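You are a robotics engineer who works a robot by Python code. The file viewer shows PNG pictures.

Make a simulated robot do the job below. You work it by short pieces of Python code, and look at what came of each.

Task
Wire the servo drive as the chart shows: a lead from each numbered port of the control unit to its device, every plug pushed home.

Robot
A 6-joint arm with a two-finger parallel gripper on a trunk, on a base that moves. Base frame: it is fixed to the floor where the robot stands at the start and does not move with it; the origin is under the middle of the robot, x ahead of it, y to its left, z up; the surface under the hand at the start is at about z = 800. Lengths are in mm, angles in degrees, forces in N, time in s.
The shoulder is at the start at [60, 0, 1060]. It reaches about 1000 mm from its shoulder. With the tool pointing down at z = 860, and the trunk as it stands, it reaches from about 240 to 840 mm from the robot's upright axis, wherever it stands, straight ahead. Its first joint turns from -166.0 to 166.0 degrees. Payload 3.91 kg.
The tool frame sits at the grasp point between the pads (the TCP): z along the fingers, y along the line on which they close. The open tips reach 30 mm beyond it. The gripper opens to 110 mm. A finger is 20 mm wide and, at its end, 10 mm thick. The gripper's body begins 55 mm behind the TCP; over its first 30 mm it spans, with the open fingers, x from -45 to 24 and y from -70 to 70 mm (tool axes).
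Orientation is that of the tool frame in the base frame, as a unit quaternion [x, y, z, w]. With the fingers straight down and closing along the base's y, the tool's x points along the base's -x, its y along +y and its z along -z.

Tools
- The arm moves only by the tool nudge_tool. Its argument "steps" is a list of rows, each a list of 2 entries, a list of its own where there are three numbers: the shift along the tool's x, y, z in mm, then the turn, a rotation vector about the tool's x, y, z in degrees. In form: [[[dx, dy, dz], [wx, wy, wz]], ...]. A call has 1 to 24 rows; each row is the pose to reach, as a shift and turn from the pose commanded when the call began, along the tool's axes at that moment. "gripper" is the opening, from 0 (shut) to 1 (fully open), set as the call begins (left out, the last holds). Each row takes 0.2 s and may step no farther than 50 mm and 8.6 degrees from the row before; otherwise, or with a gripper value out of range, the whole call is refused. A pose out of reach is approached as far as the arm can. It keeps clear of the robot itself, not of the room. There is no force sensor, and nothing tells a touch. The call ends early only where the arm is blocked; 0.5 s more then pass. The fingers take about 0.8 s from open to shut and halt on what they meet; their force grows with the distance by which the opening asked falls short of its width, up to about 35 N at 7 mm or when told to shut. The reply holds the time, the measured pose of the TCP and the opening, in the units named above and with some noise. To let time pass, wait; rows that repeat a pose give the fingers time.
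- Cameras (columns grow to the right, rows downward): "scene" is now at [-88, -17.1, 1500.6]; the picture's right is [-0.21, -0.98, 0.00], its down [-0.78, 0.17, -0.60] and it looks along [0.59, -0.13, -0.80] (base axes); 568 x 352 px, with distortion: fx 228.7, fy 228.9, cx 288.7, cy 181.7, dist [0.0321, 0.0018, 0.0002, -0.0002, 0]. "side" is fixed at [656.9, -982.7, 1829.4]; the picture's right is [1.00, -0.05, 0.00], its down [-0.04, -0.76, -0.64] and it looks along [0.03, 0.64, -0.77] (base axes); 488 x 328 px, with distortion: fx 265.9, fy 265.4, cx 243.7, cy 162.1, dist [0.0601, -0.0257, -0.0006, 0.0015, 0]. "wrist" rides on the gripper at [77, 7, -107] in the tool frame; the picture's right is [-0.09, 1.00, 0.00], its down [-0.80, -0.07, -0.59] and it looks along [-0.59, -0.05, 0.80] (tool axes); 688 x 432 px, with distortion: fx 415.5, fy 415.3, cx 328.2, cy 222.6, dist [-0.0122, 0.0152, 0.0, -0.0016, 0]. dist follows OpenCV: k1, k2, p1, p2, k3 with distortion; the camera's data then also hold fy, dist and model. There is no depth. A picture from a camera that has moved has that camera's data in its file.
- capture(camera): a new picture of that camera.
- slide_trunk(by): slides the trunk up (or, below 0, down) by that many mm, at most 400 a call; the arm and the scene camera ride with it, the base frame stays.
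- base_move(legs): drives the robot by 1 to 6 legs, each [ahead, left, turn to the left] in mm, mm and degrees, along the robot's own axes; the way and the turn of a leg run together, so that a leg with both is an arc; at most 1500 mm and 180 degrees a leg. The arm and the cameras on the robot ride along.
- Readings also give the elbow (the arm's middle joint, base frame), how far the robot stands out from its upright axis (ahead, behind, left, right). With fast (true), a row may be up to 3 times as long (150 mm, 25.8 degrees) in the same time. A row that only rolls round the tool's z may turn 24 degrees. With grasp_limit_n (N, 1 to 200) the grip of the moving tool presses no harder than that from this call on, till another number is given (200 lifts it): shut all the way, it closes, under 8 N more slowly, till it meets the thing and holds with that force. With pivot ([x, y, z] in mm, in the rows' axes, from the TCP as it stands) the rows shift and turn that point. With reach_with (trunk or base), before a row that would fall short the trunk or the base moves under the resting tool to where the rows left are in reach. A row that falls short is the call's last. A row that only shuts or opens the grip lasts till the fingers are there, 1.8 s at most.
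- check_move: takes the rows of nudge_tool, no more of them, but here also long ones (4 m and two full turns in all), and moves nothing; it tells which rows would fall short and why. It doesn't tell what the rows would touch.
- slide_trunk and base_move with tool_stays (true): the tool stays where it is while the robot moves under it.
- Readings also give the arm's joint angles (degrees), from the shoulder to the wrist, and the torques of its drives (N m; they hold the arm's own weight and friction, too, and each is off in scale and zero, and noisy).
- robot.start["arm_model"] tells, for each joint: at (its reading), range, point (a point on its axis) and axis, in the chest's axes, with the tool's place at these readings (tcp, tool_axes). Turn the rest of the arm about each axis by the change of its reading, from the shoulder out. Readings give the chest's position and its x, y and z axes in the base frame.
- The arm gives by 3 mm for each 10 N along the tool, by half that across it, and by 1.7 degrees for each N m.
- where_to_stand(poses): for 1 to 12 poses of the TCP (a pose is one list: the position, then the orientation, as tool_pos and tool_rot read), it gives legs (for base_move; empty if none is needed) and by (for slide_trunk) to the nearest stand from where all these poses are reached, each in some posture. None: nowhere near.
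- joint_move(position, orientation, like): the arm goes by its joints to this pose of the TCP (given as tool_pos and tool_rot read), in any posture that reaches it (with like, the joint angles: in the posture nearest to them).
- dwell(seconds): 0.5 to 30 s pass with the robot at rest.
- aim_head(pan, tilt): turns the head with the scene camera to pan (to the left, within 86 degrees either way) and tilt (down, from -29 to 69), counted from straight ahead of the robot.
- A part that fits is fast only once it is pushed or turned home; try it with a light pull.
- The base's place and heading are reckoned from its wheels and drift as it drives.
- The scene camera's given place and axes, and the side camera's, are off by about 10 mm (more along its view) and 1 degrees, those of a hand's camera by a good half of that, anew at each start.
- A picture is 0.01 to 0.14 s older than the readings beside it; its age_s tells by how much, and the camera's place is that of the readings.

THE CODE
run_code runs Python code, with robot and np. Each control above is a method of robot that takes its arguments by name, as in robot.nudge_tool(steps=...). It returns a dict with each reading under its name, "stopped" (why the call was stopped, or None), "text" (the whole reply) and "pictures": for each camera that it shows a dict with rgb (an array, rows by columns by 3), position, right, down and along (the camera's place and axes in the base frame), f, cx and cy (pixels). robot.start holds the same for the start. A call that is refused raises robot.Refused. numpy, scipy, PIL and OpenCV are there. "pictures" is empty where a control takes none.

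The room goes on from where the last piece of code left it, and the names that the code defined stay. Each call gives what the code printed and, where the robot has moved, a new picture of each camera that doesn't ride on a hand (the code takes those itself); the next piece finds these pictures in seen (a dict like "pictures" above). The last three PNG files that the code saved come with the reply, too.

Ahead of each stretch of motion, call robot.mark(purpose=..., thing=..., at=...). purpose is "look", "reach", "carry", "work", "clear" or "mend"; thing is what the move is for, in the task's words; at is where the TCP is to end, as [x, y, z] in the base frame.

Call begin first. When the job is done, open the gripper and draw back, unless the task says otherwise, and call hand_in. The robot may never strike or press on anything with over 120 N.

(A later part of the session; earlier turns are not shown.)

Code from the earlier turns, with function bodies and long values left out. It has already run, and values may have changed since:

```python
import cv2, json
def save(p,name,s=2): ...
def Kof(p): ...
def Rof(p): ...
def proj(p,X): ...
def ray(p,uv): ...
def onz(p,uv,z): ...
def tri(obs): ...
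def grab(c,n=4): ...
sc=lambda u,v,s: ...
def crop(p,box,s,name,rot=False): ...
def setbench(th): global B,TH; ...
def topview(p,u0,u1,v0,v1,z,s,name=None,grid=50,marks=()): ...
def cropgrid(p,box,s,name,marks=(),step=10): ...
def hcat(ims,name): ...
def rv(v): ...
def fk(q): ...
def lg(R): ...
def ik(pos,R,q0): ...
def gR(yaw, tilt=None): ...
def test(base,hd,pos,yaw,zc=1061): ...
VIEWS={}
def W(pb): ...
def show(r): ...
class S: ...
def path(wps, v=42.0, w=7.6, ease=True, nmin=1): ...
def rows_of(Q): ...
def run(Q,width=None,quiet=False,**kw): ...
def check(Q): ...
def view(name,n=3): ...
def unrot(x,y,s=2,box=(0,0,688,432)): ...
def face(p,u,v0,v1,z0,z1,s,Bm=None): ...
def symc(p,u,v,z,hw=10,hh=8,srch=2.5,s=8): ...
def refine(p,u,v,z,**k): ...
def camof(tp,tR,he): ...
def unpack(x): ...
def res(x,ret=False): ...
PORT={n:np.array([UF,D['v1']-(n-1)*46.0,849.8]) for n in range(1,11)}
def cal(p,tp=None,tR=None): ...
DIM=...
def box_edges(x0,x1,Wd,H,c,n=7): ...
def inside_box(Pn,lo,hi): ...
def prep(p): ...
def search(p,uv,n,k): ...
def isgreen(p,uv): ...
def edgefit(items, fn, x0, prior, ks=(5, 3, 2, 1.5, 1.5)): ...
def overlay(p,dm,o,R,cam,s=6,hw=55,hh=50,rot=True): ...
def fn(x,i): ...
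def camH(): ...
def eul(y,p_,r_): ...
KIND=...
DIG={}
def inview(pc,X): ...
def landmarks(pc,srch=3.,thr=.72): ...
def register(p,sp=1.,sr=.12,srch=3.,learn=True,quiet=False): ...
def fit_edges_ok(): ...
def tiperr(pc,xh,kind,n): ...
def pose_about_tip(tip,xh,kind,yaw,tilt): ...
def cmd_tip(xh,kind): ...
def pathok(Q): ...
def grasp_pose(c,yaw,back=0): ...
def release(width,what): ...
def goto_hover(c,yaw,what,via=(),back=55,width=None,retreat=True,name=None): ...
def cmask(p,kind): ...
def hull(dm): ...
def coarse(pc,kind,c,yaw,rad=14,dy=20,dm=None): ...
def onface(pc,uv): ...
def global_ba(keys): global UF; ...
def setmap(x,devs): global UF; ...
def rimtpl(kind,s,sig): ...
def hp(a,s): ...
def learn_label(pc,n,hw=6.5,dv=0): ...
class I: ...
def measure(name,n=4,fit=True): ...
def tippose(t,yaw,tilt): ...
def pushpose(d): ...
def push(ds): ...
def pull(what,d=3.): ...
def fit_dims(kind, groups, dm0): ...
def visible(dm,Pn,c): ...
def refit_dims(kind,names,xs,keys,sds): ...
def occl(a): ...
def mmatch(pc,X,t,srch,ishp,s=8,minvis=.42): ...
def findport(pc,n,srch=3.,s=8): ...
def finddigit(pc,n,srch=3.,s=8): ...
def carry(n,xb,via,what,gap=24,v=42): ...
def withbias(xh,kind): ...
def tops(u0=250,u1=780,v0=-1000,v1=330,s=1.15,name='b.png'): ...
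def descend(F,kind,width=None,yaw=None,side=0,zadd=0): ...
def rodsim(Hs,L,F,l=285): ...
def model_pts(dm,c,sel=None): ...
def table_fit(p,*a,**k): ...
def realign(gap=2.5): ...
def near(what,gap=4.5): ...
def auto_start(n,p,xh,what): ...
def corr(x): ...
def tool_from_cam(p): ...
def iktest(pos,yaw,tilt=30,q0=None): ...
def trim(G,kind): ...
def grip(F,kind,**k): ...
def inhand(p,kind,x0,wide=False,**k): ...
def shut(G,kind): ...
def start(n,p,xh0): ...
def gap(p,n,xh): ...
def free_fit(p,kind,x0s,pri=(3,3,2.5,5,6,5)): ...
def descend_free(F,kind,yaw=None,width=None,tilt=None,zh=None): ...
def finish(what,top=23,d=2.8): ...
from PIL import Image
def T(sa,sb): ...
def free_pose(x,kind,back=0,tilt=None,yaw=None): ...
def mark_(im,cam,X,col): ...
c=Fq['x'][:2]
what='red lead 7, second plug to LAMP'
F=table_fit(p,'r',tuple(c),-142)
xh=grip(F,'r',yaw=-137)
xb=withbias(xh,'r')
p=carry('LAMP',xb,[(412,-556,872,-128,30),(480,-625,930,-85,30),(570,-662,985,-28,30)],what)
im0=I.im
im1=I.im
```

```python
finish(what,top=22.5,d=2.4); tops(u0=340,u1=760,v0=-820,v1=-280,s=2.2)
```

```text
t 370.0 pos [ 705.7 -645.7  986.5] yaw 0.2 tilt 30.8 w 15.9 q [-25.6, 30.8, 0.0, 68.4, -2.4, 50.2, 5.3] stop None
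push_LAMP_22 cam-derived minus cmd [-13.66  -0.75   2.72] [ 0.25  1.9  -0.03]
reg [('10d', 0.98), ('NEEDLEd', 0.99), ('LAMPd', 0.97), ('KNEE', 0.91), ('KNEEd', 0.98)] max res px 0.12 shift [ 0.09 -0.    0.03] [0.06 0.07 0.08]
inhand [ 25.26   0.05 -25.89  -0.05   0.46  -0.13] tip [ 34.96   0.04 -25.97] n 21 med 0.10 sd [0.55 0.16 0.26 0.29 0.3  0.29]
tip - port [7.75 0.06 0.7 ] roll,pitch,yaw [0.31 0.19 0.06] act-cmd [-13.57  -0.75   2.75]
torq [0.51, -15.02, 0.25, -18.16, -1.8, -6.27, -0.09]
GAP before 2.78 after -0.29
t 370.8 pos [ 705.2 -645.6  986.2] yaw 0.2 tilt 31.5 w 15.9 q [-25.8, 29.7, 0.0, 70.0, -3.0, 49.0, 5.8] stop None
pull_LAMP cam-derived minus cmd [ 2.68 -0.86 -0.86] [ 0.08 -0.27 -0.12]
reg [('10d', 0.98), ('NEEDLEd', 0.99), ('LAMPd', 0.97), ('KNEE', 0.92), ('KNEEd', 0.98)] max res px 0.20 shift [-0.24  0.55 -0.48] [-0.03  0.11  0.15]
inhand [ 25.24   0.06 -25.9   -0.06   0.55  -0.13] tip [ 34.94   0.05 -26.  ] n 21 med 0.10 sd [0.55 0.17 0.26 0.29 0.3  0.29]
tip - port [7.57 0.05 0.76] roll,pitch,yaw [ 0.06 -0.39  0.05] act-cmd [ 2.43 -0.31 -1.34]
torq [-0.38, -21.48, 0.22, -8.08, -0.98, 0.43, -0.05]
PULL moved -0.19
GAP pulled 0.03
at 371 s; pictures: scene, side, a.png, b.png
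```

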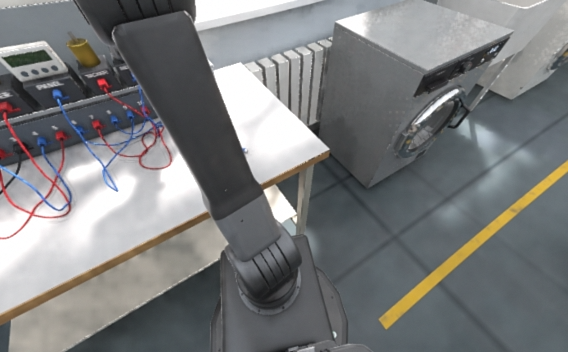

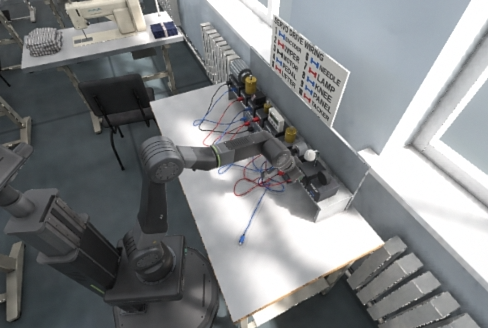

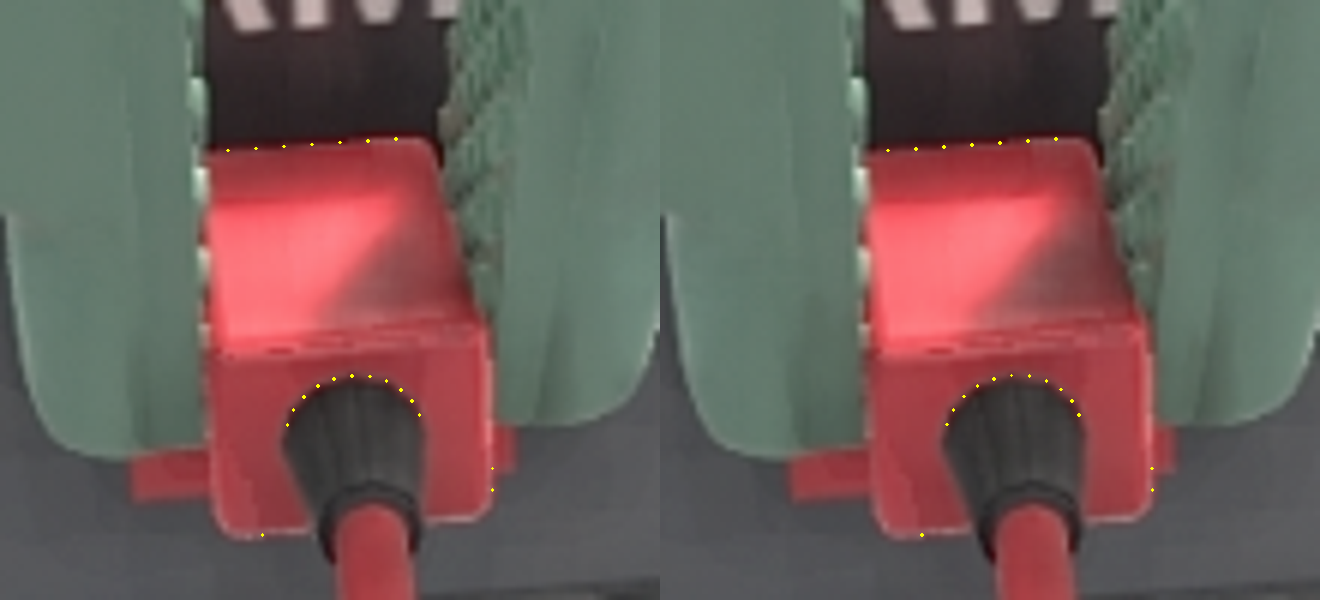

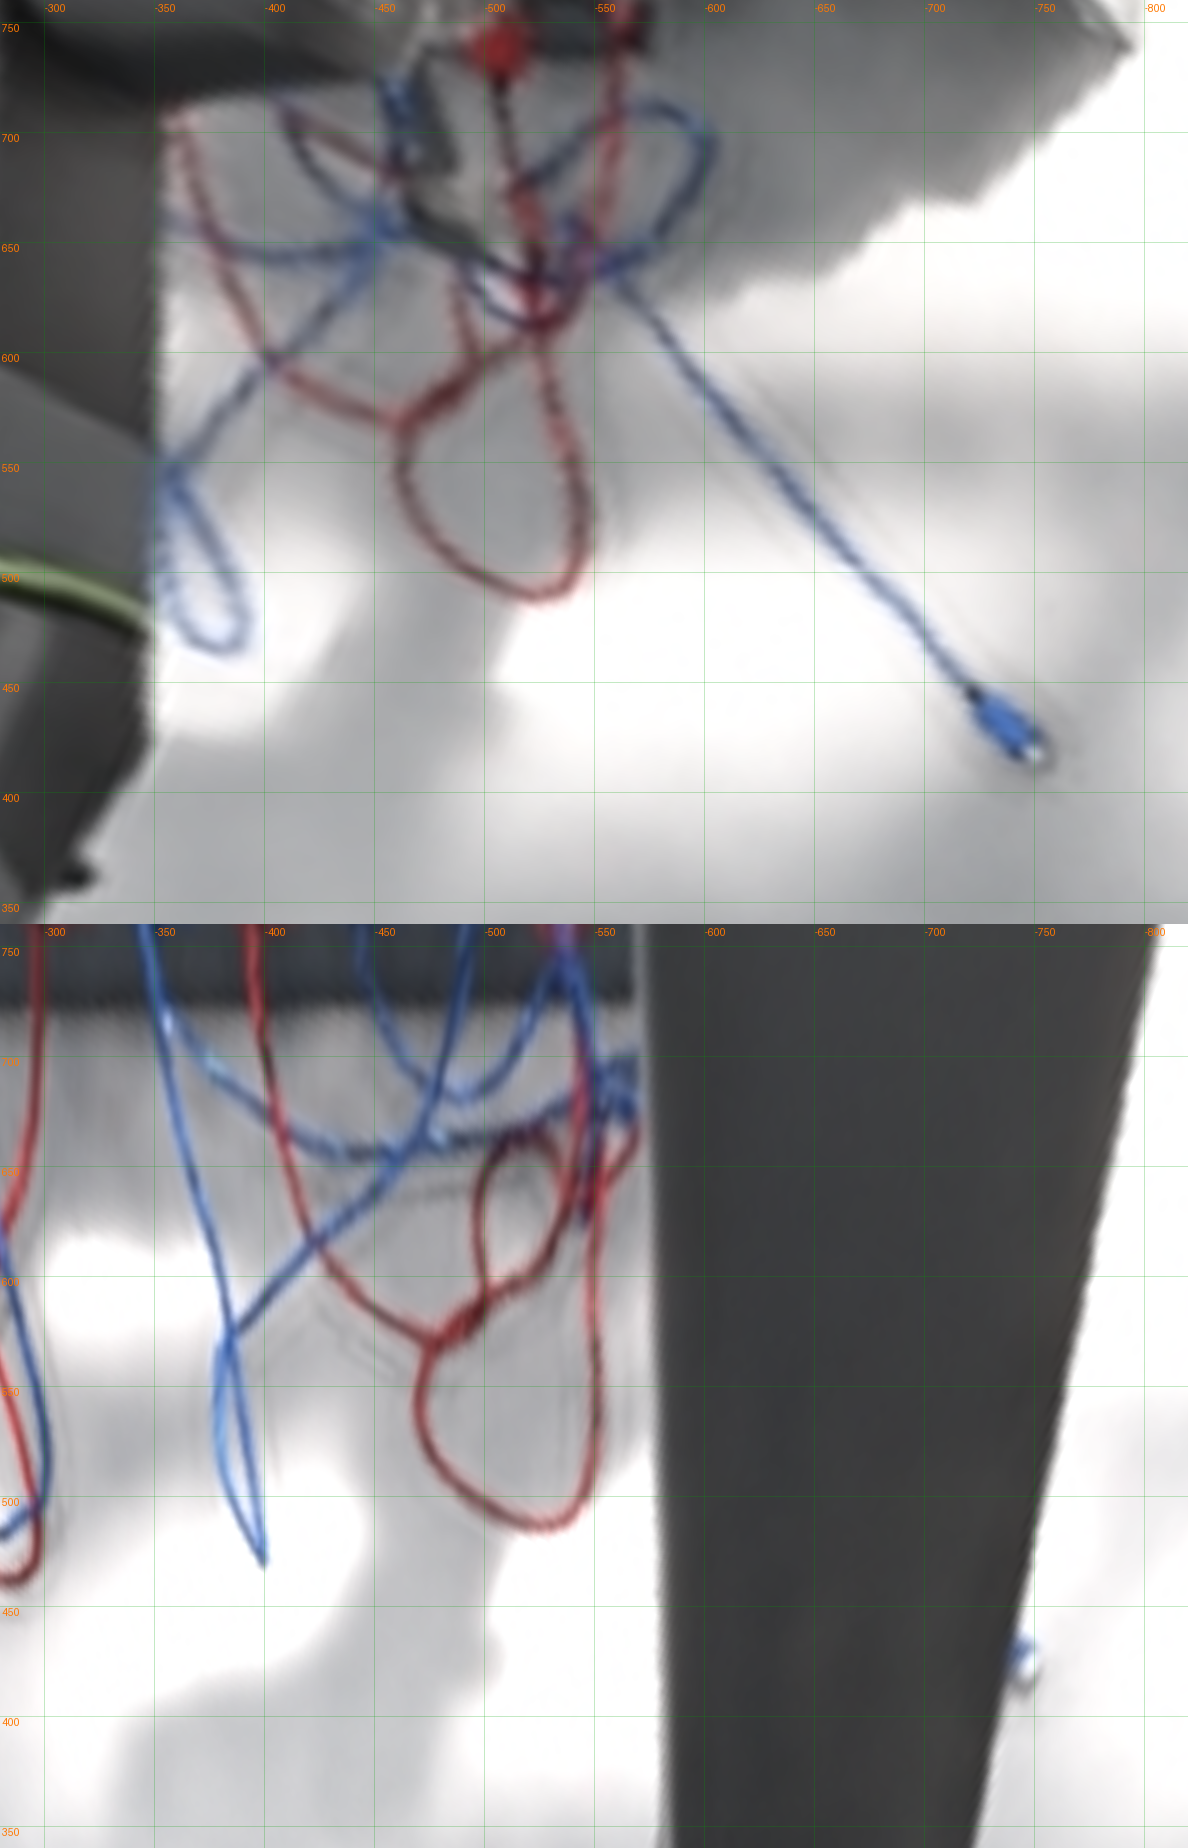

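```python
print([k for k in VIEWS if k.startswith('pull') or k.startswith('push')])
ims=[]
def edgez(prof,z1,s,lo,hi,sign):
    z=z1-(np.arange(len(prof))+.5)/s; g=np.gradient(cv2.GaussianBlur(prof.astype(np.float32).reshape(-1,1),(1,0),0,sigmaY=2.).ravel())*sign
    m=(z>lo)&(z<hi); i=np.where(m)[0][np.argmax(g[m])]; w=np.clip(g[i-5:i+6],0,None); return float((z[i-5:i+6]*w).sum()/w.sum())
for key,n in (('pull_LAMP','LAMP'),('push_LAMP_22','LAMP'),('push_LAMP_11','LAMP'),('pull_TACKER','TACKER'),('push_TACKER_22','TACKER'),('push_TACKER_11','TACKER'),('pull_7',7),('push_7_11',7),('pull_10',10),('push_10_11',10),('pull_WIPER','WIPER'),('pull_LIFTER','LIFTER')):
    if key not in VIEWS: continue
    pc=register(VIEWS[key],learn=False,quiet=True); X=PORT[n]; s=10
    im=face(pc,X[0],X[1]-20,X[1]+20,X[2]-32,X[2]+30,s).astype(np.float32); red=im[...,0]-im[...,1]
    top=edgez(red[:,170:230].mean(1),30,s,0,12,1)
    sb=edgez(red[:,60:80].mean(1),30,s,-28,-14,-1)
    print(key,'top %.2f strip bottom %.2f diff %.2f'%(top,sb,top-sb),'cam angle %.1f'%np.degrees(np.arctan2((pc['position']@B)[2]-X[2]-6.4,X[0]-(pc['position']@B)[0])))
    if key.startswith('pull'): ims.append(Image.fromarray(im.astype(np.uint8)).resize((300,465)))
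hcat(ims,'a.png')
```

```text
['push_MOTOR_11', 'push_MOTOR_23', 'pull_MOTOR', 'push_1_11', 'push_1_23', 'pull_1', 'push_ENCODER_11', 'push_ENCODER_23', 'pull_ENCODER', 'push_5_11', 'push_5_23', 'pull_5', 'push_LIFTER_11', 'push_LIFTER_23', 'pull_LIFTER', 'push_4_11', 'push_4_23', 'pull_4', 'push_2_11', 'push_2_23', 'push_2_28', 'pull_2', 'push_WIPER_11', 'push_WIPER_23', 'pull_WIPER', 'push_PEDAL_11', 'push_PEDAL_21', 'pull_PEDAL', 'push_6_11', 'push_6_21', 'pull_6', 'push_10_11', 'push_10_22', 'pull_10', 'push_7_11', 'push_7_22', 'pull_7', 'push_7_25', 'push_8_11', 'push_8_20', 'pull_8', 'push_9_11', 'push_9_21', 'pull_9', 'push_PANEL_11', 'push_PANEL_20', 'pull_PANEL', 'push_TACKER_11', 'push_TACKER_22', 'pull_TACKER', 'push_TACKER_10', 'push_NEEDLE_11', 'push_NEEDLE_19', 'pull_NEEDLE', 'push_LAMP_11', 'push_LAMP_22', 'pull_LAMP']
pull_LAMP top 6.36 strip bottom -21.03 diff 27.39 cam angle 23.9
push_LAMP_22 top 6.54 strip bottom -21.03 diff 27.58 cam angle 24.5
push_LAMP_11 top 5.15 strip bottom -21.04 diff 26.19 cam angle 23.9
pull_TACKER top 6.45 strip bottom -21.05 diff 27.50 cam angle 24.6
push_TACKER_22 top 6.65 strip bottom -21.05 diff 27.70 cam angle 25.4
push_TACKER_11 top 4.65 strip bottom -18.61 diff 23.26 cam angle 24.5
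pull_7 top 6.55 strip bottom -20.86 diff 27.41 cam angle 24.2
push_7_11 top 4.64 strip bottom -20.99 diff 25.63 cam angle 23.6
pull_10 top 6.56 strip bottom -21.04 diff 27.60 cam angle 21.1
push_10_11 top 4.95 strip bottom -21.49 diff 26.43 cam angle 20.8
pull_WIPER top 6.56 strip bottom -21.05 diff 27.61 cam angle 23.2
pull_LIFTER top 6.44 strip bottom -21.07 diff 27.51 cam angle 24.4
at 371 s; pictures: a.png
```

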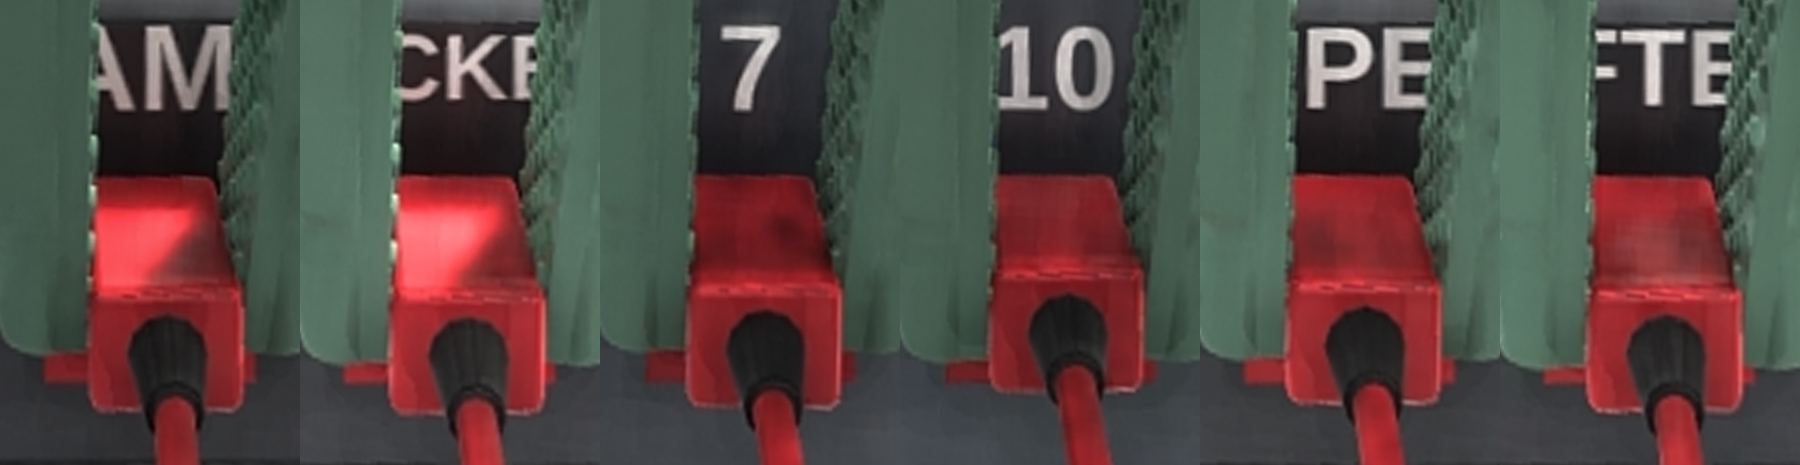

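```python
release(24,what)
what='blue lead 8, second plug to KNEE'
p=goto_hover((430,-738),-135,what,via=[(590,-675,1020,-42,30),(505,-695,945,-112,30)],width=28,name='hovB4r')
F=free_fit(p,'b',[(430+du,-738+dv,z,-135,pt,0) for du,dv in ((0,0),(-3,2),(3,-2),(-2,-3)) for z,pt in ((807.8,0),(809,6))]); F['im'].save('a.png'); crop(p,(0,0,688,432),2,'b.png',True)
```

```text
rows 21 end q [-28.  28.  93. -18.  83. 148.] margin [130.  90.  59. 133.  29.  24.] minJ5 52 OK
t 376.2 pos [ 459.2 -703.5  879.8] yaw -134.8 tilt 30.1 w 27.8 q [-28.0, 28.4, 0.0, 93.4, -18.1, 83.1, 147.7] stop None
hovB4r cam-derived minus cmd [-0.68 -2.26 -0.9 ] [ 0.09  0.32 -0.12]
[ 427.2 -737.6  807.3 -135.1    0.1   -0. ] 49 0.18
[ 428.1 -737.1  808.9 -135.8    4.6   -0. ] 45 0.31
[ 427.1 -737.7  807.1 -135.     0.1   -0. ] 49 0.18
[ 427.8 -737.3  808.6 -135.7    4.5   -0. ] 45 0.29
[ 433.2 -739.2  808.2 -135.2   -3.5    0. ] 29 0.32
[ 433.5 -738.6  808.4 -137.6    6.1   -0. ] 29 0.29
[ 426.5 -740.9  807.6 -132.8   -2.    -0. ] 32 0.24
[ 426.7 -740.5  808.7 -133.4    3.5   -0. ] 24 0.27
best [ 427.2  -737.64  807.26 -135.05    0.08   -0.  ] [0.73 0.62 0.67 0.26 0.42 0.01]
at 376 s; pictures: scene, side, a.png, b.png
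```

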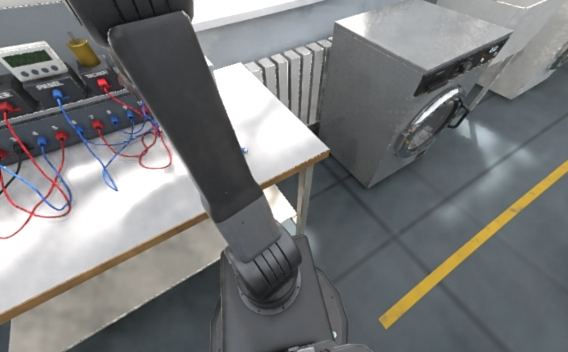

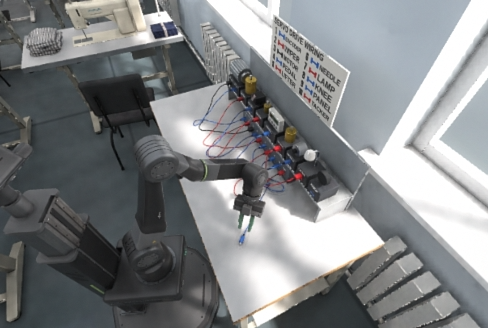

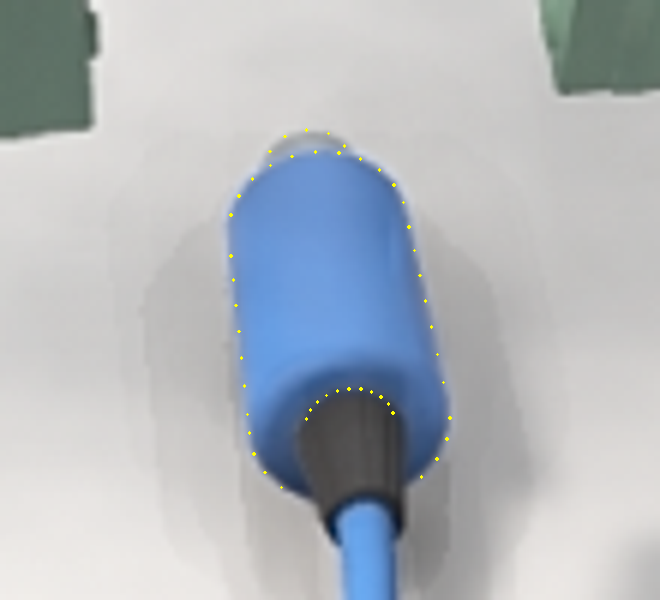

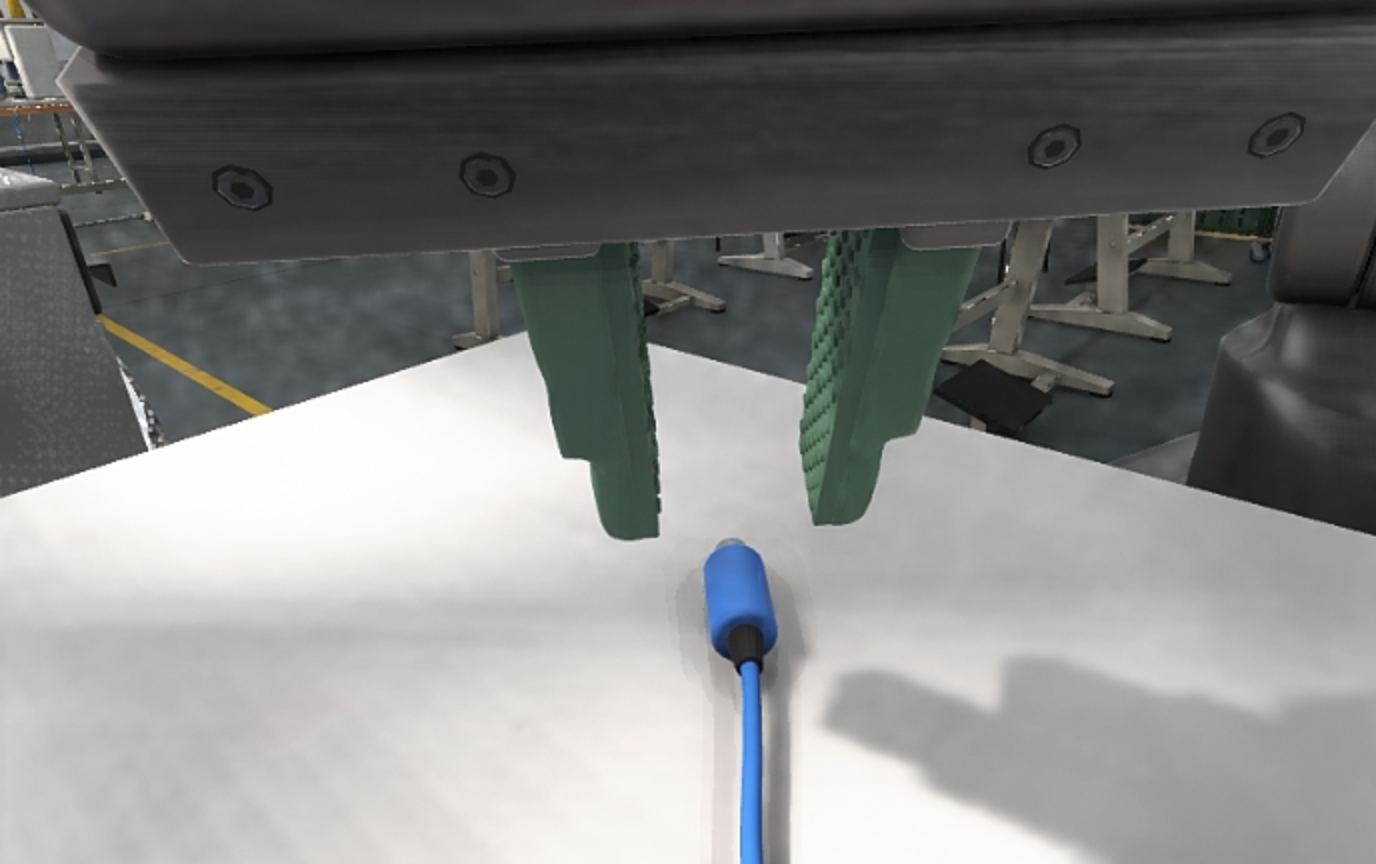

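```python
F=table_fit(p,'b',(427.2,-737.6),-135)
xh=grip(F,'b'); print(xh)
xb=withbias(xh,'b')
p=carry('KNEE',xb,[(452,-735,872,-127,30),(520,-755,940,-80,30),(592,-748,988,-22,30)],what)
start('KNEE',p,xh); I.im.save('a.png'); crop(p,(0,0,688,432),2,'b.png',True)
```

```text
plug centre [ 427.5  -737.38  807.54 -135.05    0.15    0.  ] n 49 med 0.15 sd [0.48 0.41 0.44 0.26 0.32 0.01]
rows 4 end q [-26.  31. 100. -20.  74. 149.] margin [136.  87.  52. 144.  34.  23.] minJ5 74 OK
t 377.4 pos [ 435.5 -720.8  831.6] yaw -134.8 tilt 30.1 w 27.8 q [-26.1, 30.4, 0.0, 100.4, -19.6, 74.1, 149.1] stop None
op174 cam-derived minus cmd [-2.78 -1.33 -0.76] [0.1  0.41 0.2 ]
plug centre [ 427.51 -737.23  807.79 -135.06    0.19    0.  ] n 45 med 0.23 sd [0.45 0.4  0.3  0.23 0.27 0.01]
in hand (open) [ 26.24   1.38 -24.64  -0.2    0.41   0.36]
t 378.4 pos [ 435.4 -721.1  831.7] yaw -134.8 tilt 30.1 w 14.1 q [-26.1, 30.3, 0.0, 100.4, -19.6, 74.2, 149.0] stop None
sh175 cam-derived minus cmd [-3.11 -1.59 -0.43] [0.09 0.44 0.2 ]
inhand [ 26.23  -0.03 -24.77  -0.04  -0.16  -0.  ] tip [ 36.03  -0.03 -24.74] n 22 med 0.17 sd [0.57 0.11 0.25 0.23 0.36 0.3 ]
[ 26.228  -0.027 -24.771  -0.043  -0.161  -0.   ]
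rows 20 end q [-16.  28.  72.   3.  51.  -6.] margin [138.  89.  53. 130.  38.  26.] minJ5 47 OK
t 383.1 pos [ 674.5 -731.8  983.4] yaw 0.3 tilt 29.7 w 14.2 q [-16.0, 27.8, 0.0, 71.5, 3.9, 51.1, -7.1] stop None
pre_KNEE cam-derived minus cmd [-0.33 -2.81 -1.57] [0.22 0.33 0.19]
reg [('LAMPd', 0.98), ('KNEE', 0.94), ('KNEEd', 0.98)] max res px 0.12 shift [0.12 0.67 0.27] [ 0.07 -0.   -0.01]
inhand [ 26.45  -0.   -24.2   -0.08  -9.55   0.  ] tip [ 36.11  -0.02 -22.57] n 22 med 0.09 sd [0.6  0.13 0.26 0.28 0.74 0.3 ]
tip - port [-24.26  -0.9    0.66] roll,pitch,yaw [ 0.3  -9.22  0.16] act-cmd [-0.21 -2.15 -1.3 ]
at 383 s; pictures: scene, side, a.png, b.png
```

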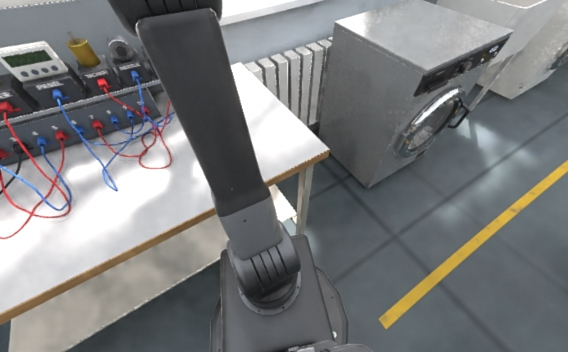

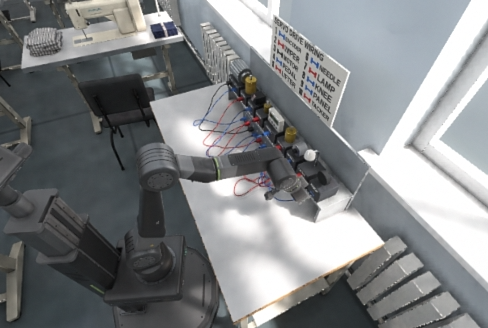

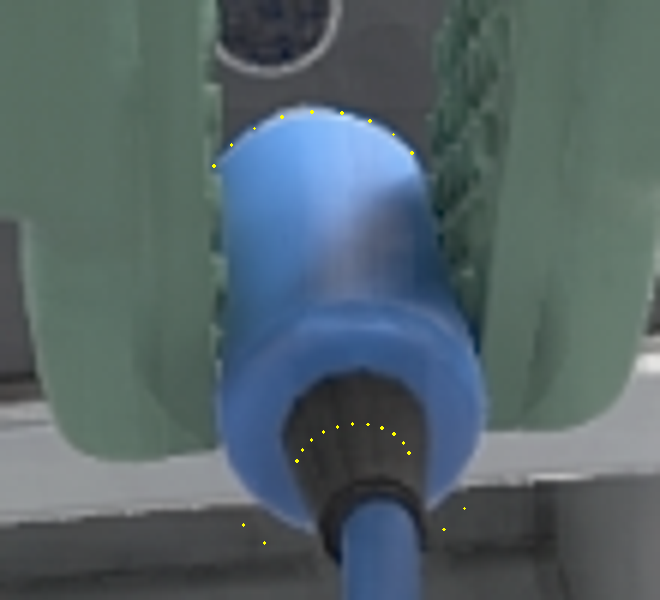

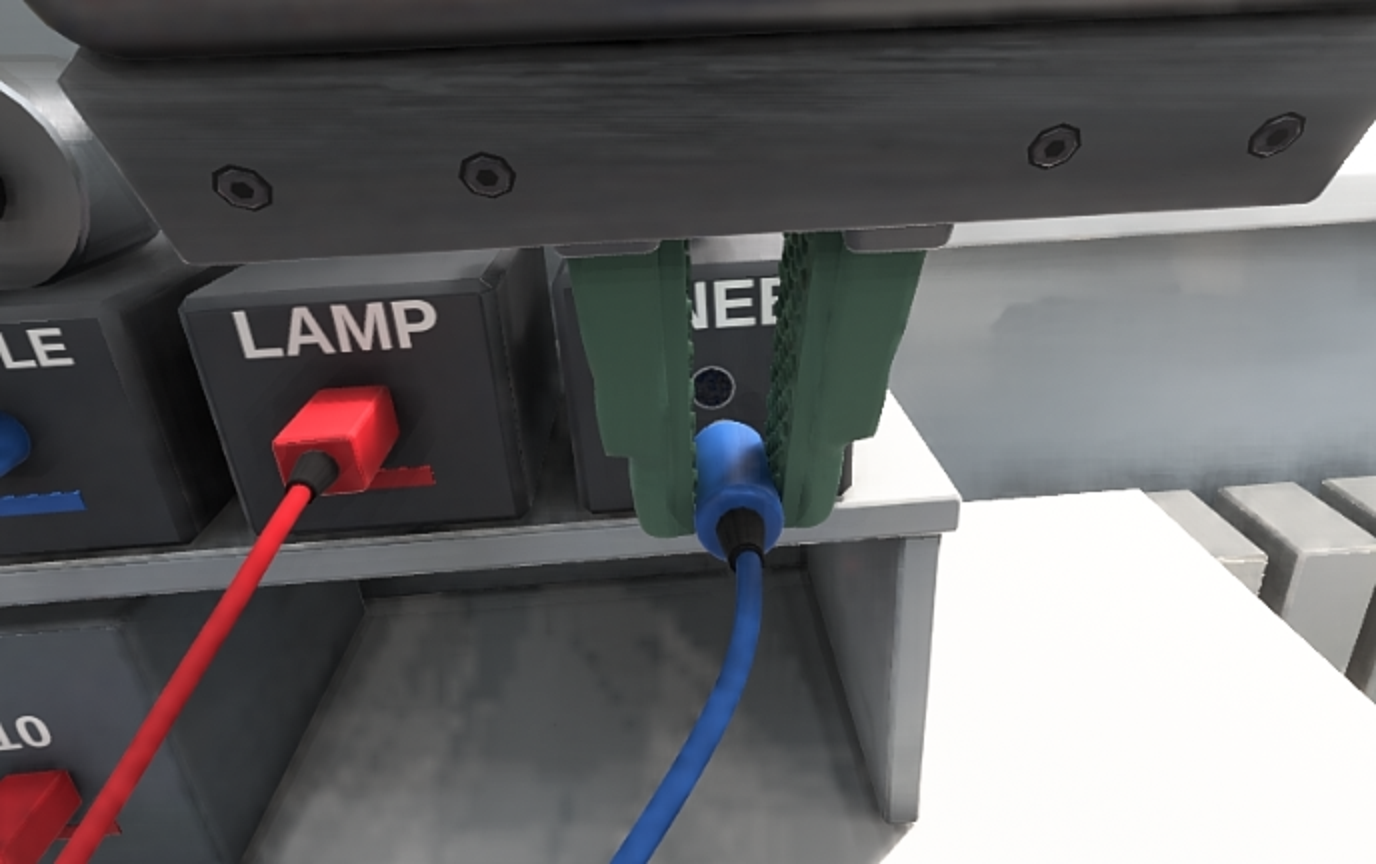

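```python
I.xh,I.im=inhand(p,'b',xh); I.xb=withbias(I.xh,'b'); I.e,I.a=tiperr(I.pc,I.xb,'b','KNEE'); I.im.save('a.png')
```

```text
inhand [ 26.37  -0.05 -24.65  -0.1   -0.82  -0.  ] tip [ 36.17  -0.07 -24.51] n 22 med 0.32 sd [0.57 0.11 0.26 0.24 0.37 0.3 ]
tip - port [-24.21  -0.94  -1.27] roll,pitch,yaw [ 0.28 -0.49  0.18] act-cmd [-0.21 -2.15 -1.3 ]
at 383 s; pictures: a.png
```

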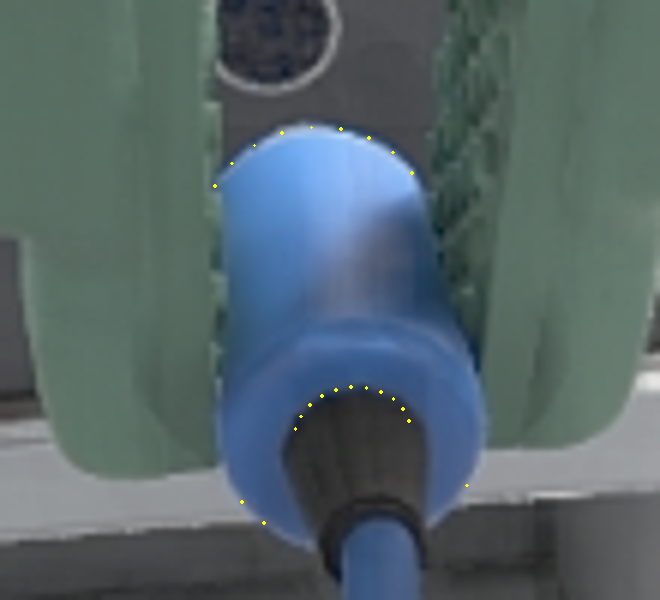

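```python
im0=I.im; near(what,gap=5.5); im1=I.im
if np.abs(I.e[1:]).max()>1.7: realign(3.5)
assert np.abs(I.e[1:]).max()<=1.7 and abs(I.a[1])<3
push([-3,0,4,10]); hcat([im0.resize((495,450)),im1.resize((495,450)),I.im.resize((495,450))],'a.png'); print(gap(I.p,I.n,I.last))
```

```text
t 383.9 pos [ 692.7 -730.7  984.1] yaw 0.4 tilt 29.5 w 14.2 q [-16.4, 30.4, 0.0, 67.7, 3.1, 52.7, -6.5] stop None
near_KNEE cam-derived minus cmd [-1.82 -1.93 -0.77] [-0.16  0.21  0.24]
reg [('LAMPd', 0.98), ('KNEEd', 0.98)] max res px 0.08 shift [ 0.99  0.32 -0.1 ] [ 0.02  0.   -0.02]
inhand [ 26.11  -0.04 -24.5   -0.18  -0.93   0.  ] tip [ 35.91  -0.07 -24.34] n 22 med 0.27 sd [0.57 0.11 0.25 0.24 0.37 0.3 ]
tip - port [-4.82 -1.12 -0.34] roll,pitch,yaw [-0.14 -0.12  0.13] act-cmd [-0.83 -1.6  -0.88]
torq [0.28, -20.27, 0.15, -9.55, -0.87, -0.42, -0.09]
tip - port [-5.08 -1.1  -0.17] roll,pitch,yaw [-0.14 -0.23  0.13] act-cmd [-0.83 -1.6  -0.88]
t 385.0 pos [ 704.2 -729.9  985.6] yaw 0.3 tilt 29.2 w 14.2 q [-16.5, 32.2, 0.0, 64.9, 3.2, 54.0, -6.1] stop None
push_KNEE_10 cam-derived minus cmd [-5.04 -1.77  0.77] [0.3  0.79 0.16]
reg [('LAMPd', 0.98), ('KNEEd', 0.97)] max res px 0.07 shift [ 1.05 -0.29 -0.43] [-0.04  0.   -0.01]
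inhand [ 25.78  -0.04 -24.46  -0.24  -0.69   0.  ] tip [ 35.58  -0.08 -24.34] n 22 med 0.20 sd [0.56 0.11 0.25 0.24 0.35 0.3 ]
tip - port [ 6.6  -0.16 -0.04] roll,pitch,yaw [ 0.25 -0.07  0.07] act-cmd [-3.98 -2.06  0.34]
torq [-1.72, -18.69, 0.28, -11.37, -0.37, -2.46, -0.12]
3.0703325185031645
at 385 s; pictures: scene, side, a.png
```

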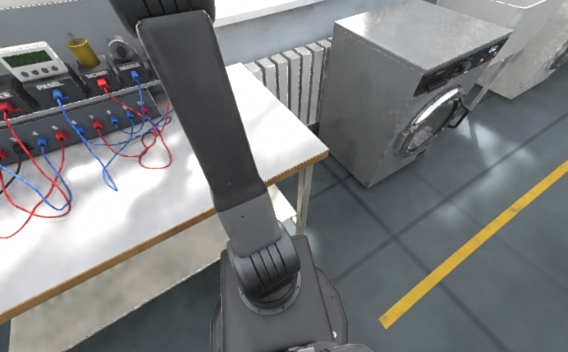

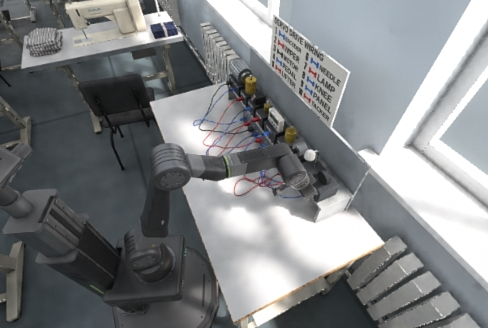

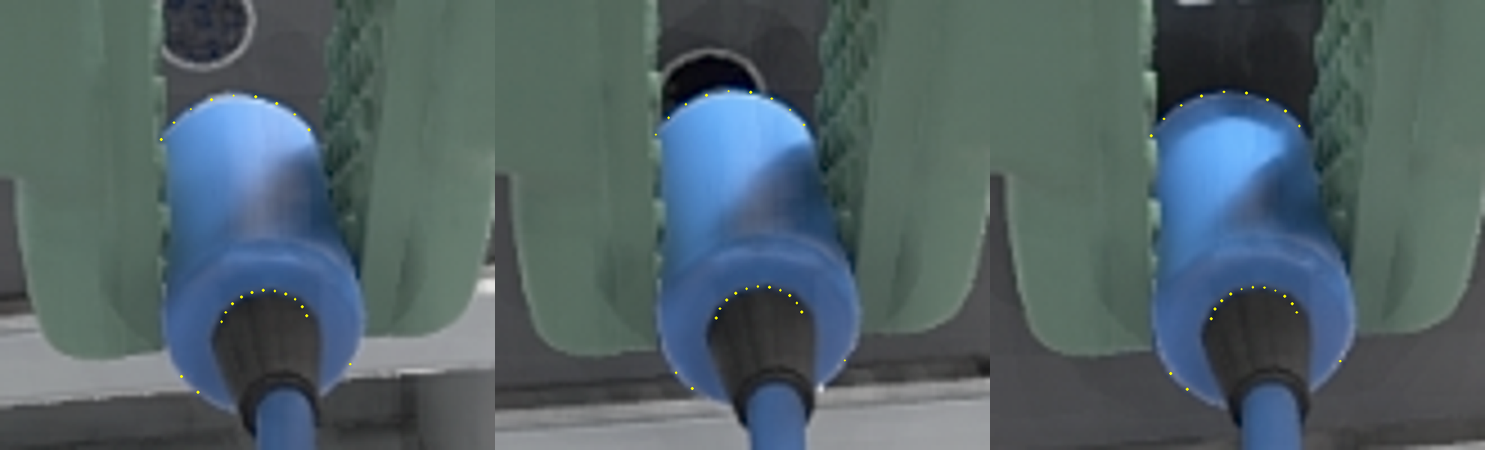

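```python
finish(what,top=21,d=2.6)
```

```text
t 385.8 pos [ 708.3 -730.3  984.1] yaw 0.2 tilt 29.0 w 14.2 q [-16.7, 33.0, 0.0, 63.8, 2.9, 54.5, -5.7] stop None
push_KNEE_21 cam-derived minus cmd [-11.59  -2.22   1.64] [0.   1.72 0.06]
reg [('LAMPd', 0.98), ('KNEEd', 0.96)] max res px 0.08 shift [0.98 0.11 0.13] [ 0.04 -0.   -0.03]
inhand [ 25.78  -0.02 -24.41  -0.2   -1.31  -0.  ] tip [ 35.58  -0.06 -24.19] n 22 med 0.21 sd [0.56 0.11 0.25 0.23 0.36 0.3 ]
tip - port [10.56 -0.2  -0.16] roll,pitch,yaw [ 0.04  0.13 -0.06] act-cmd [-10.62  -2.11   1.76]
torq [-2.96, -16.49, 0.3, -16.45, -0.47, -5.36, -0.13]
GAP before 3.07 after -0.77
t 386.6 pos [ 708.1 -730.2  984. ] yaw 0.1 tilt 29.1 w 14.2 q [-16.6, 32.3, 0.0, 64.7, 2.9, 53.9, -5.7] stop None
pull_KNEE cam-derived minus cmd [ 1.03 -1.95 -0.79] [ 0.08  0.16 -0.09]
reg [('LAMPd', 0.98), ('KNEEd', 0.96)] max res px 0.06 shift [ 0.66  0.44 -0.09] [-0.03 -0.    0.  ]
inhand [ 25.8   -0.04 -24.41  -0.17  -1.4    0.  ] tip [ 35.6   -0.06 -24.17] n 22 med 0.16 sd [0.56 0.11 0.25 0.23 0.36 0.3 ]
tip - port [10.5  -0.21 -0.13] roll,pitch,yaw [ 0.05 -0.04 -0.18] act-cmd [ 1.68 -1.5  -0.88]
torq [-0.98, -21.44, 0.3, -8.63, -0.86, -0.04, -0.02]
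PULL moved -0.06
GAP pulled -0.67
at 387 s; pictures: scene, side, a.png
```

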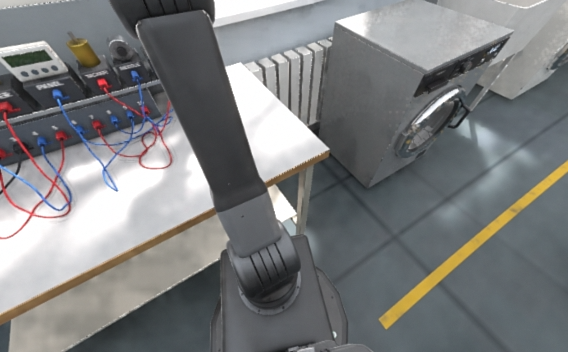

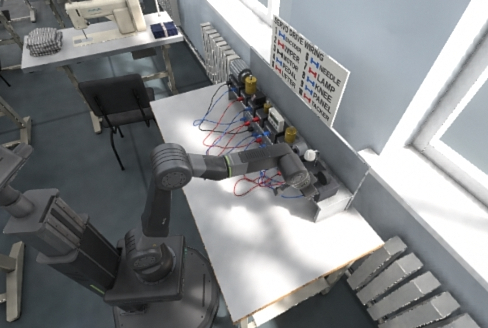

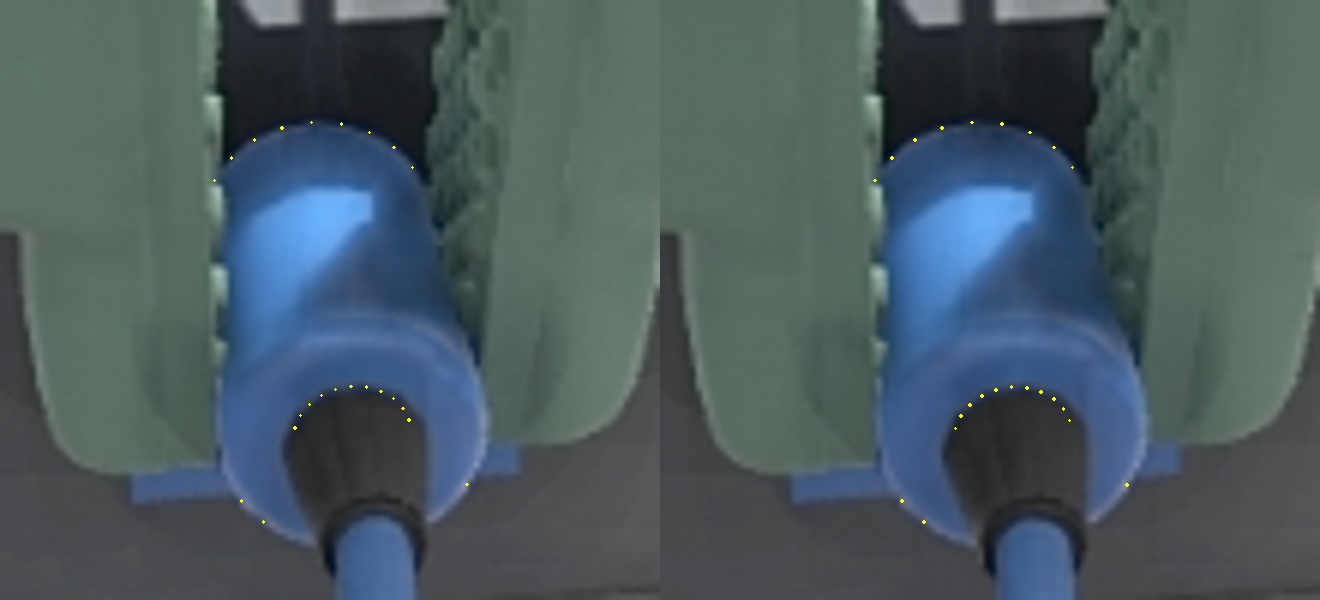

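```python
import io,contextlib
REG={}
def regv(key):
    if key not in REG:
        p=VIEWS[key]
        with contextlib.redirect_stdout(io.StringIO()): pc=register(p,learn=False,sp=2.)
        pc['free']=True; REG[key]=(pc,len(p['obs']))
    return REG[key]
def seatfit(n,keys,show=False):
    dm=dict(DIM[KIND[n]]); dm['Lt']=0.01; dm['Wt']=1.; dm['Ht']=1.
    pcs=[regv(k)[0] for k in keys]
    def fn(x,i): return dm,B@(PORT[n]+x),B,pcs[i]
    x,info=edgefit(pcs,fn,np.zeros(3),[2.,.12,.12],ks=(3,2,1.5,1.5))
    return x,info,(overlay(pcs[0],*fn(x,0),s=5,hw=45,hh=40) if show else None)
order=list(VIEWS)
def after(n):
    i=order.index('pull_%s'%n) if 'pull_%s'%n in order else -1
    out=[]
    for k in order[i+1:]:
        if not k.startswith(('pre_','near_','pull_')) or k.endswith('_%s'%n): continue
        pc,no=regv(k)
        if no<2: continue
        uv=proj(pc,B@(PORT[n]-[15,0,0]))[0]
        if 40<uv[0]<650 and 25<uv[1]<265 and ((B@PORT[n]-pc['position'])@pc['along'])>0: out.append(k)
    return out
for n in PORT:
    ks=after(n); res=[]
    for k in ks:
        try:
            x,info,_=seatfit(n,[k])
            if info['n']>=14 and info['sd'][0]<.45: res.append('%s %.2f(%.2f)'%(k,x[0],info['med']))
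        except Exception as e: pass
    print(n,KIND[n],res[-5:])
```

```text
1 b ['pre_2 0.56(0.23)', 'near_2 0.51(0.19)', 'pull_2 0.22(0.36)', 'pre_WIPER 0.12(0.26)', 'pre_PEDAL 0.23(0.27)']
2 r ['pre_WIPER -0.17(0.17)', 'pre_PEDAL -0.07(0.37)', 'near_PEDAL 0.19(0.43)']
3 k ['pre_WIPER -0.57(0.29)', 'pre_PEDAL 0.07(0.28)', 'near_PEDAL 0.17(0.21)', 'pre_6 -1.12(0.22)', 'pre_PANEL -0.88(0.25)']
4 b ['pre_6 0.80(0.23)', 'near_6 0.67(0.28)', 'pull_6 0.55(0.38)', 'pre_7 0.61(0.30)', 'pre_PANEL 0.30(0.29)']
5 r ['pre_7 -0.13(0.30)', 'near_7 -0.21(0.28)', 'pull_7 -0.26(0.33)', 'pre_8 -0.20(0.23)', 'pre_PANEL -0.09(0.23)']
6 b ['near_8 0.44(0.24)', 'pull_8 0.27(0.36)', 'pre_9 0.36(0.20)', 'pre_PANEL -0.05(0.35)', 'pre_TACKER -0.06(0.24)']
7 r ['near_9 -0.06(0.26)', 'pull_9 -0.01(0.20)', 'pre_PANEL -0.16(0.26)', 'pre_TACKER -0.34(0.20)', 'pre_NEEDLE -0.31(0.35)']
8 b ['pre_PANEL 0.13(0.34)', 'near_PANEL 0.08(0.36)', 'pre_TACKER 0.24(0.31)', 'pre_NEEDLE 0.18(0.39)', 'near_NEEDLE 0.36(0.25)']
9 b ['pre_PANEL 0.10(0.34)', 'near_PANEL 0.06(0.39)', 'pre_TACKER 0.11(0.33)', 'pre_NEEDLE 0.26(0.32)', 'near_NEEDLE 0.18(0.45)']
10 r ['pre_TACKER -0.59(0.29)', 'pre_NEEDLE -0.40(0.36)', 'near_NEEDLE -0.35(0.33)', 'pull_NEEDLE -0.33(0.37)', 'pre_LAMP -0.22(0.25)']
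MOTOR k ['pre_ENCODER -0.03(0.17)', 'near_ENCODER -0.09(0.21)', 'pull_ENCODER -0.20(0.16)']
LIFTER r ['pre_PEDAL -0.79(0.25)', 'near_PEDAL -0.55(0.27)', 'pull_PEDAL -0.58(0.32)']
PEDAL b []
PANEL b ['pre_TACKER 0.49(0.30)', 'near_TACKER 0.29(0.36)', 'pull_TACKER 0.28(0.35)']
NEEDLE b ['pre_LAMP 0.04(0.40)', 'near_LAMP -0.09(0.54)', 'pull_LAMP -0.17(0.62)']
LAMP r ['pre_KNEE -0.50(0.35)', 'near_KNEE -0.45(0.34)', 'pull_KNEE -0.36(0.40)']
ENCODER b ['pre_LIFTER 0.16(0.29)', 'near_LIFTER -0.40(0.27)', 'pull_LIFTER -0.41(0.34)']
WIPER r ['near_PEDAL 0.04(0.30)', 'pull_PEDAL 0.10(0.19)', 'pre_PANEL -0.54(0.21)', 'near_PANEL -0.39(0.22)', 'pull_PANEL -0.33(0.29)']
TACKER r ['pre_NEEDLE -0.48(0.33)', 'near_NEEDLE -0.32(0.36)', 'pull_NEEDLE -0.37(0.28)']
KNEE b []
at 387 s; pictures: none, as the robot has not moved
```

```python
w=[(*(S.p-S.R[:,2]*45-[8,0,0]),S.yaw,30),(590,-660,1060,0,34),(510,-545,1075,0,38)]
Q=path(w); assert pathok(Q)
robot.mark(purpose='clear',thing=what,at=W(np.array([510,-545,1075.])))
run([(S.p[0]+2,S.p[1],S.p[2],S.yaw,S.tilt)],width=30,quiet=True)
run(path(w),width=60); p=view('final',8); crop(p,(0,0,688,432),2.4,'b.png',True)
a3=grab('side',8); b3=grab('scene',8)
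hcat([Image.fromarray(a3['rgb']).crop((180,55,360,235)).resize((900,900),Image.LANCZOS),Image.fromarray(b3['rgb']).crop((0,30,230,260)).resize((900,900),Image.LANCZOS)],'a.png')
```

```text
rows 9 end q [-48.   1.  95. -21.  51.  35.] margin [116.  85.  57. 143.  58. 137.] minJ5 50 OK
t 390.0 pos [ 509.1 -538.6 1075.4] yaw 0.4 tilt 37.7 w 60.3 q [-47.4, 1.0, 0.0, 94.6, -20.0, 51.3, 33.8] stop None
final cam-derived minus cmd [-0.48 -0.96  0.55] [-0.08  0.25  0.12]
Traceback (most recent call last):
  File "code142", line 5, in <module>
    run(path(w),width=60); p=view('final',8); crop(p,(0,0,688,432),2.4,'b.png',True)
                                              ~~~~^^^^^^^^^^^^^^^^^^^^^^^^^^^^^^^^^^
  File "code3", line 21, in crop
    im=Image.fromarray(p['rgb']).crop(box); im=im.resize((im.width*s,im.height*s),Image.BICUBIC)
                                               ~~~~~~~~~^^^^^^^^^^^^^^^^^^^^^^^^^^^^^^^^^^^^^^^^
TypeError: 'float' object cannot be interpreted as an integer
at 390 s; pictures: scene, side
```

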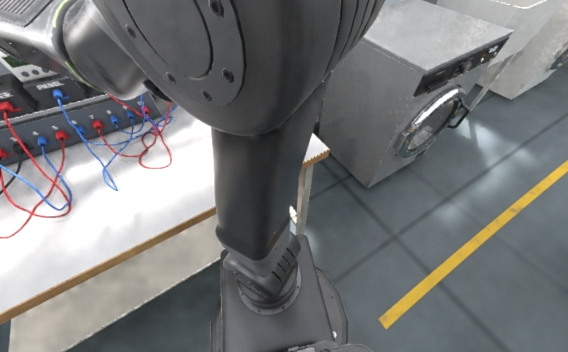

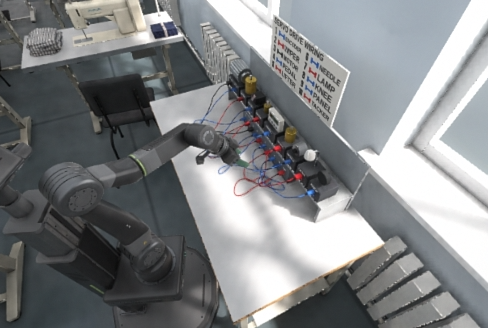

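```python
crop(p,(0,0,688,432),2,'b.png',True)
a3=grab('side',8)
Image.fromarray(a3['rgb']).crop((180,55,360,235)).resize((1080,1080),Image.LANCZOS).save('a.png')
pc,no=regv('final'); print('landmarks',no)
for n in PORT:
    uv=proj(pc,B@(PORT[n]-[15,0,0]))[0]
    if 15<uv[0]<673 and 12<uv[1]<280:
        try:
            x,info,_=seatfit(n,['final']); print(n,KIND[n],'%.2f +- %.2f'%(x[0],info['sd'][0]),info['n'],round(info['med'],2))
        except Exception as e: print(n,e)
```

```text
landmarks 11
4 b 0.32 +- 0.18 44 0.13
5 r -0.27 +- 0.19 44 0.26
6 b 0.02 +- 0.21 43 0.14
7 r -0.58 +- 0.22 48 0.18
8 b 0.29 +- 0.25 44 0.19
9 b 0.26 +- 0.27 43 0.27
10 r -0.12 +- 0.29 40 0.33
PANEL b 0.07 +- 0.30 44 0.18
NEEDLE b -0.81 +- 0.44 44 0.31
LAMP r -1.67 +- 0.39 31 0.24
WIPER r -0.66 +- 0.20 46 0.28
TACKER r 0.33 +- 0.54 30 0.27
KNEE b 0.00 +- 0.28 43 0.22
at 390 s; pictures: b.png, a.png
```

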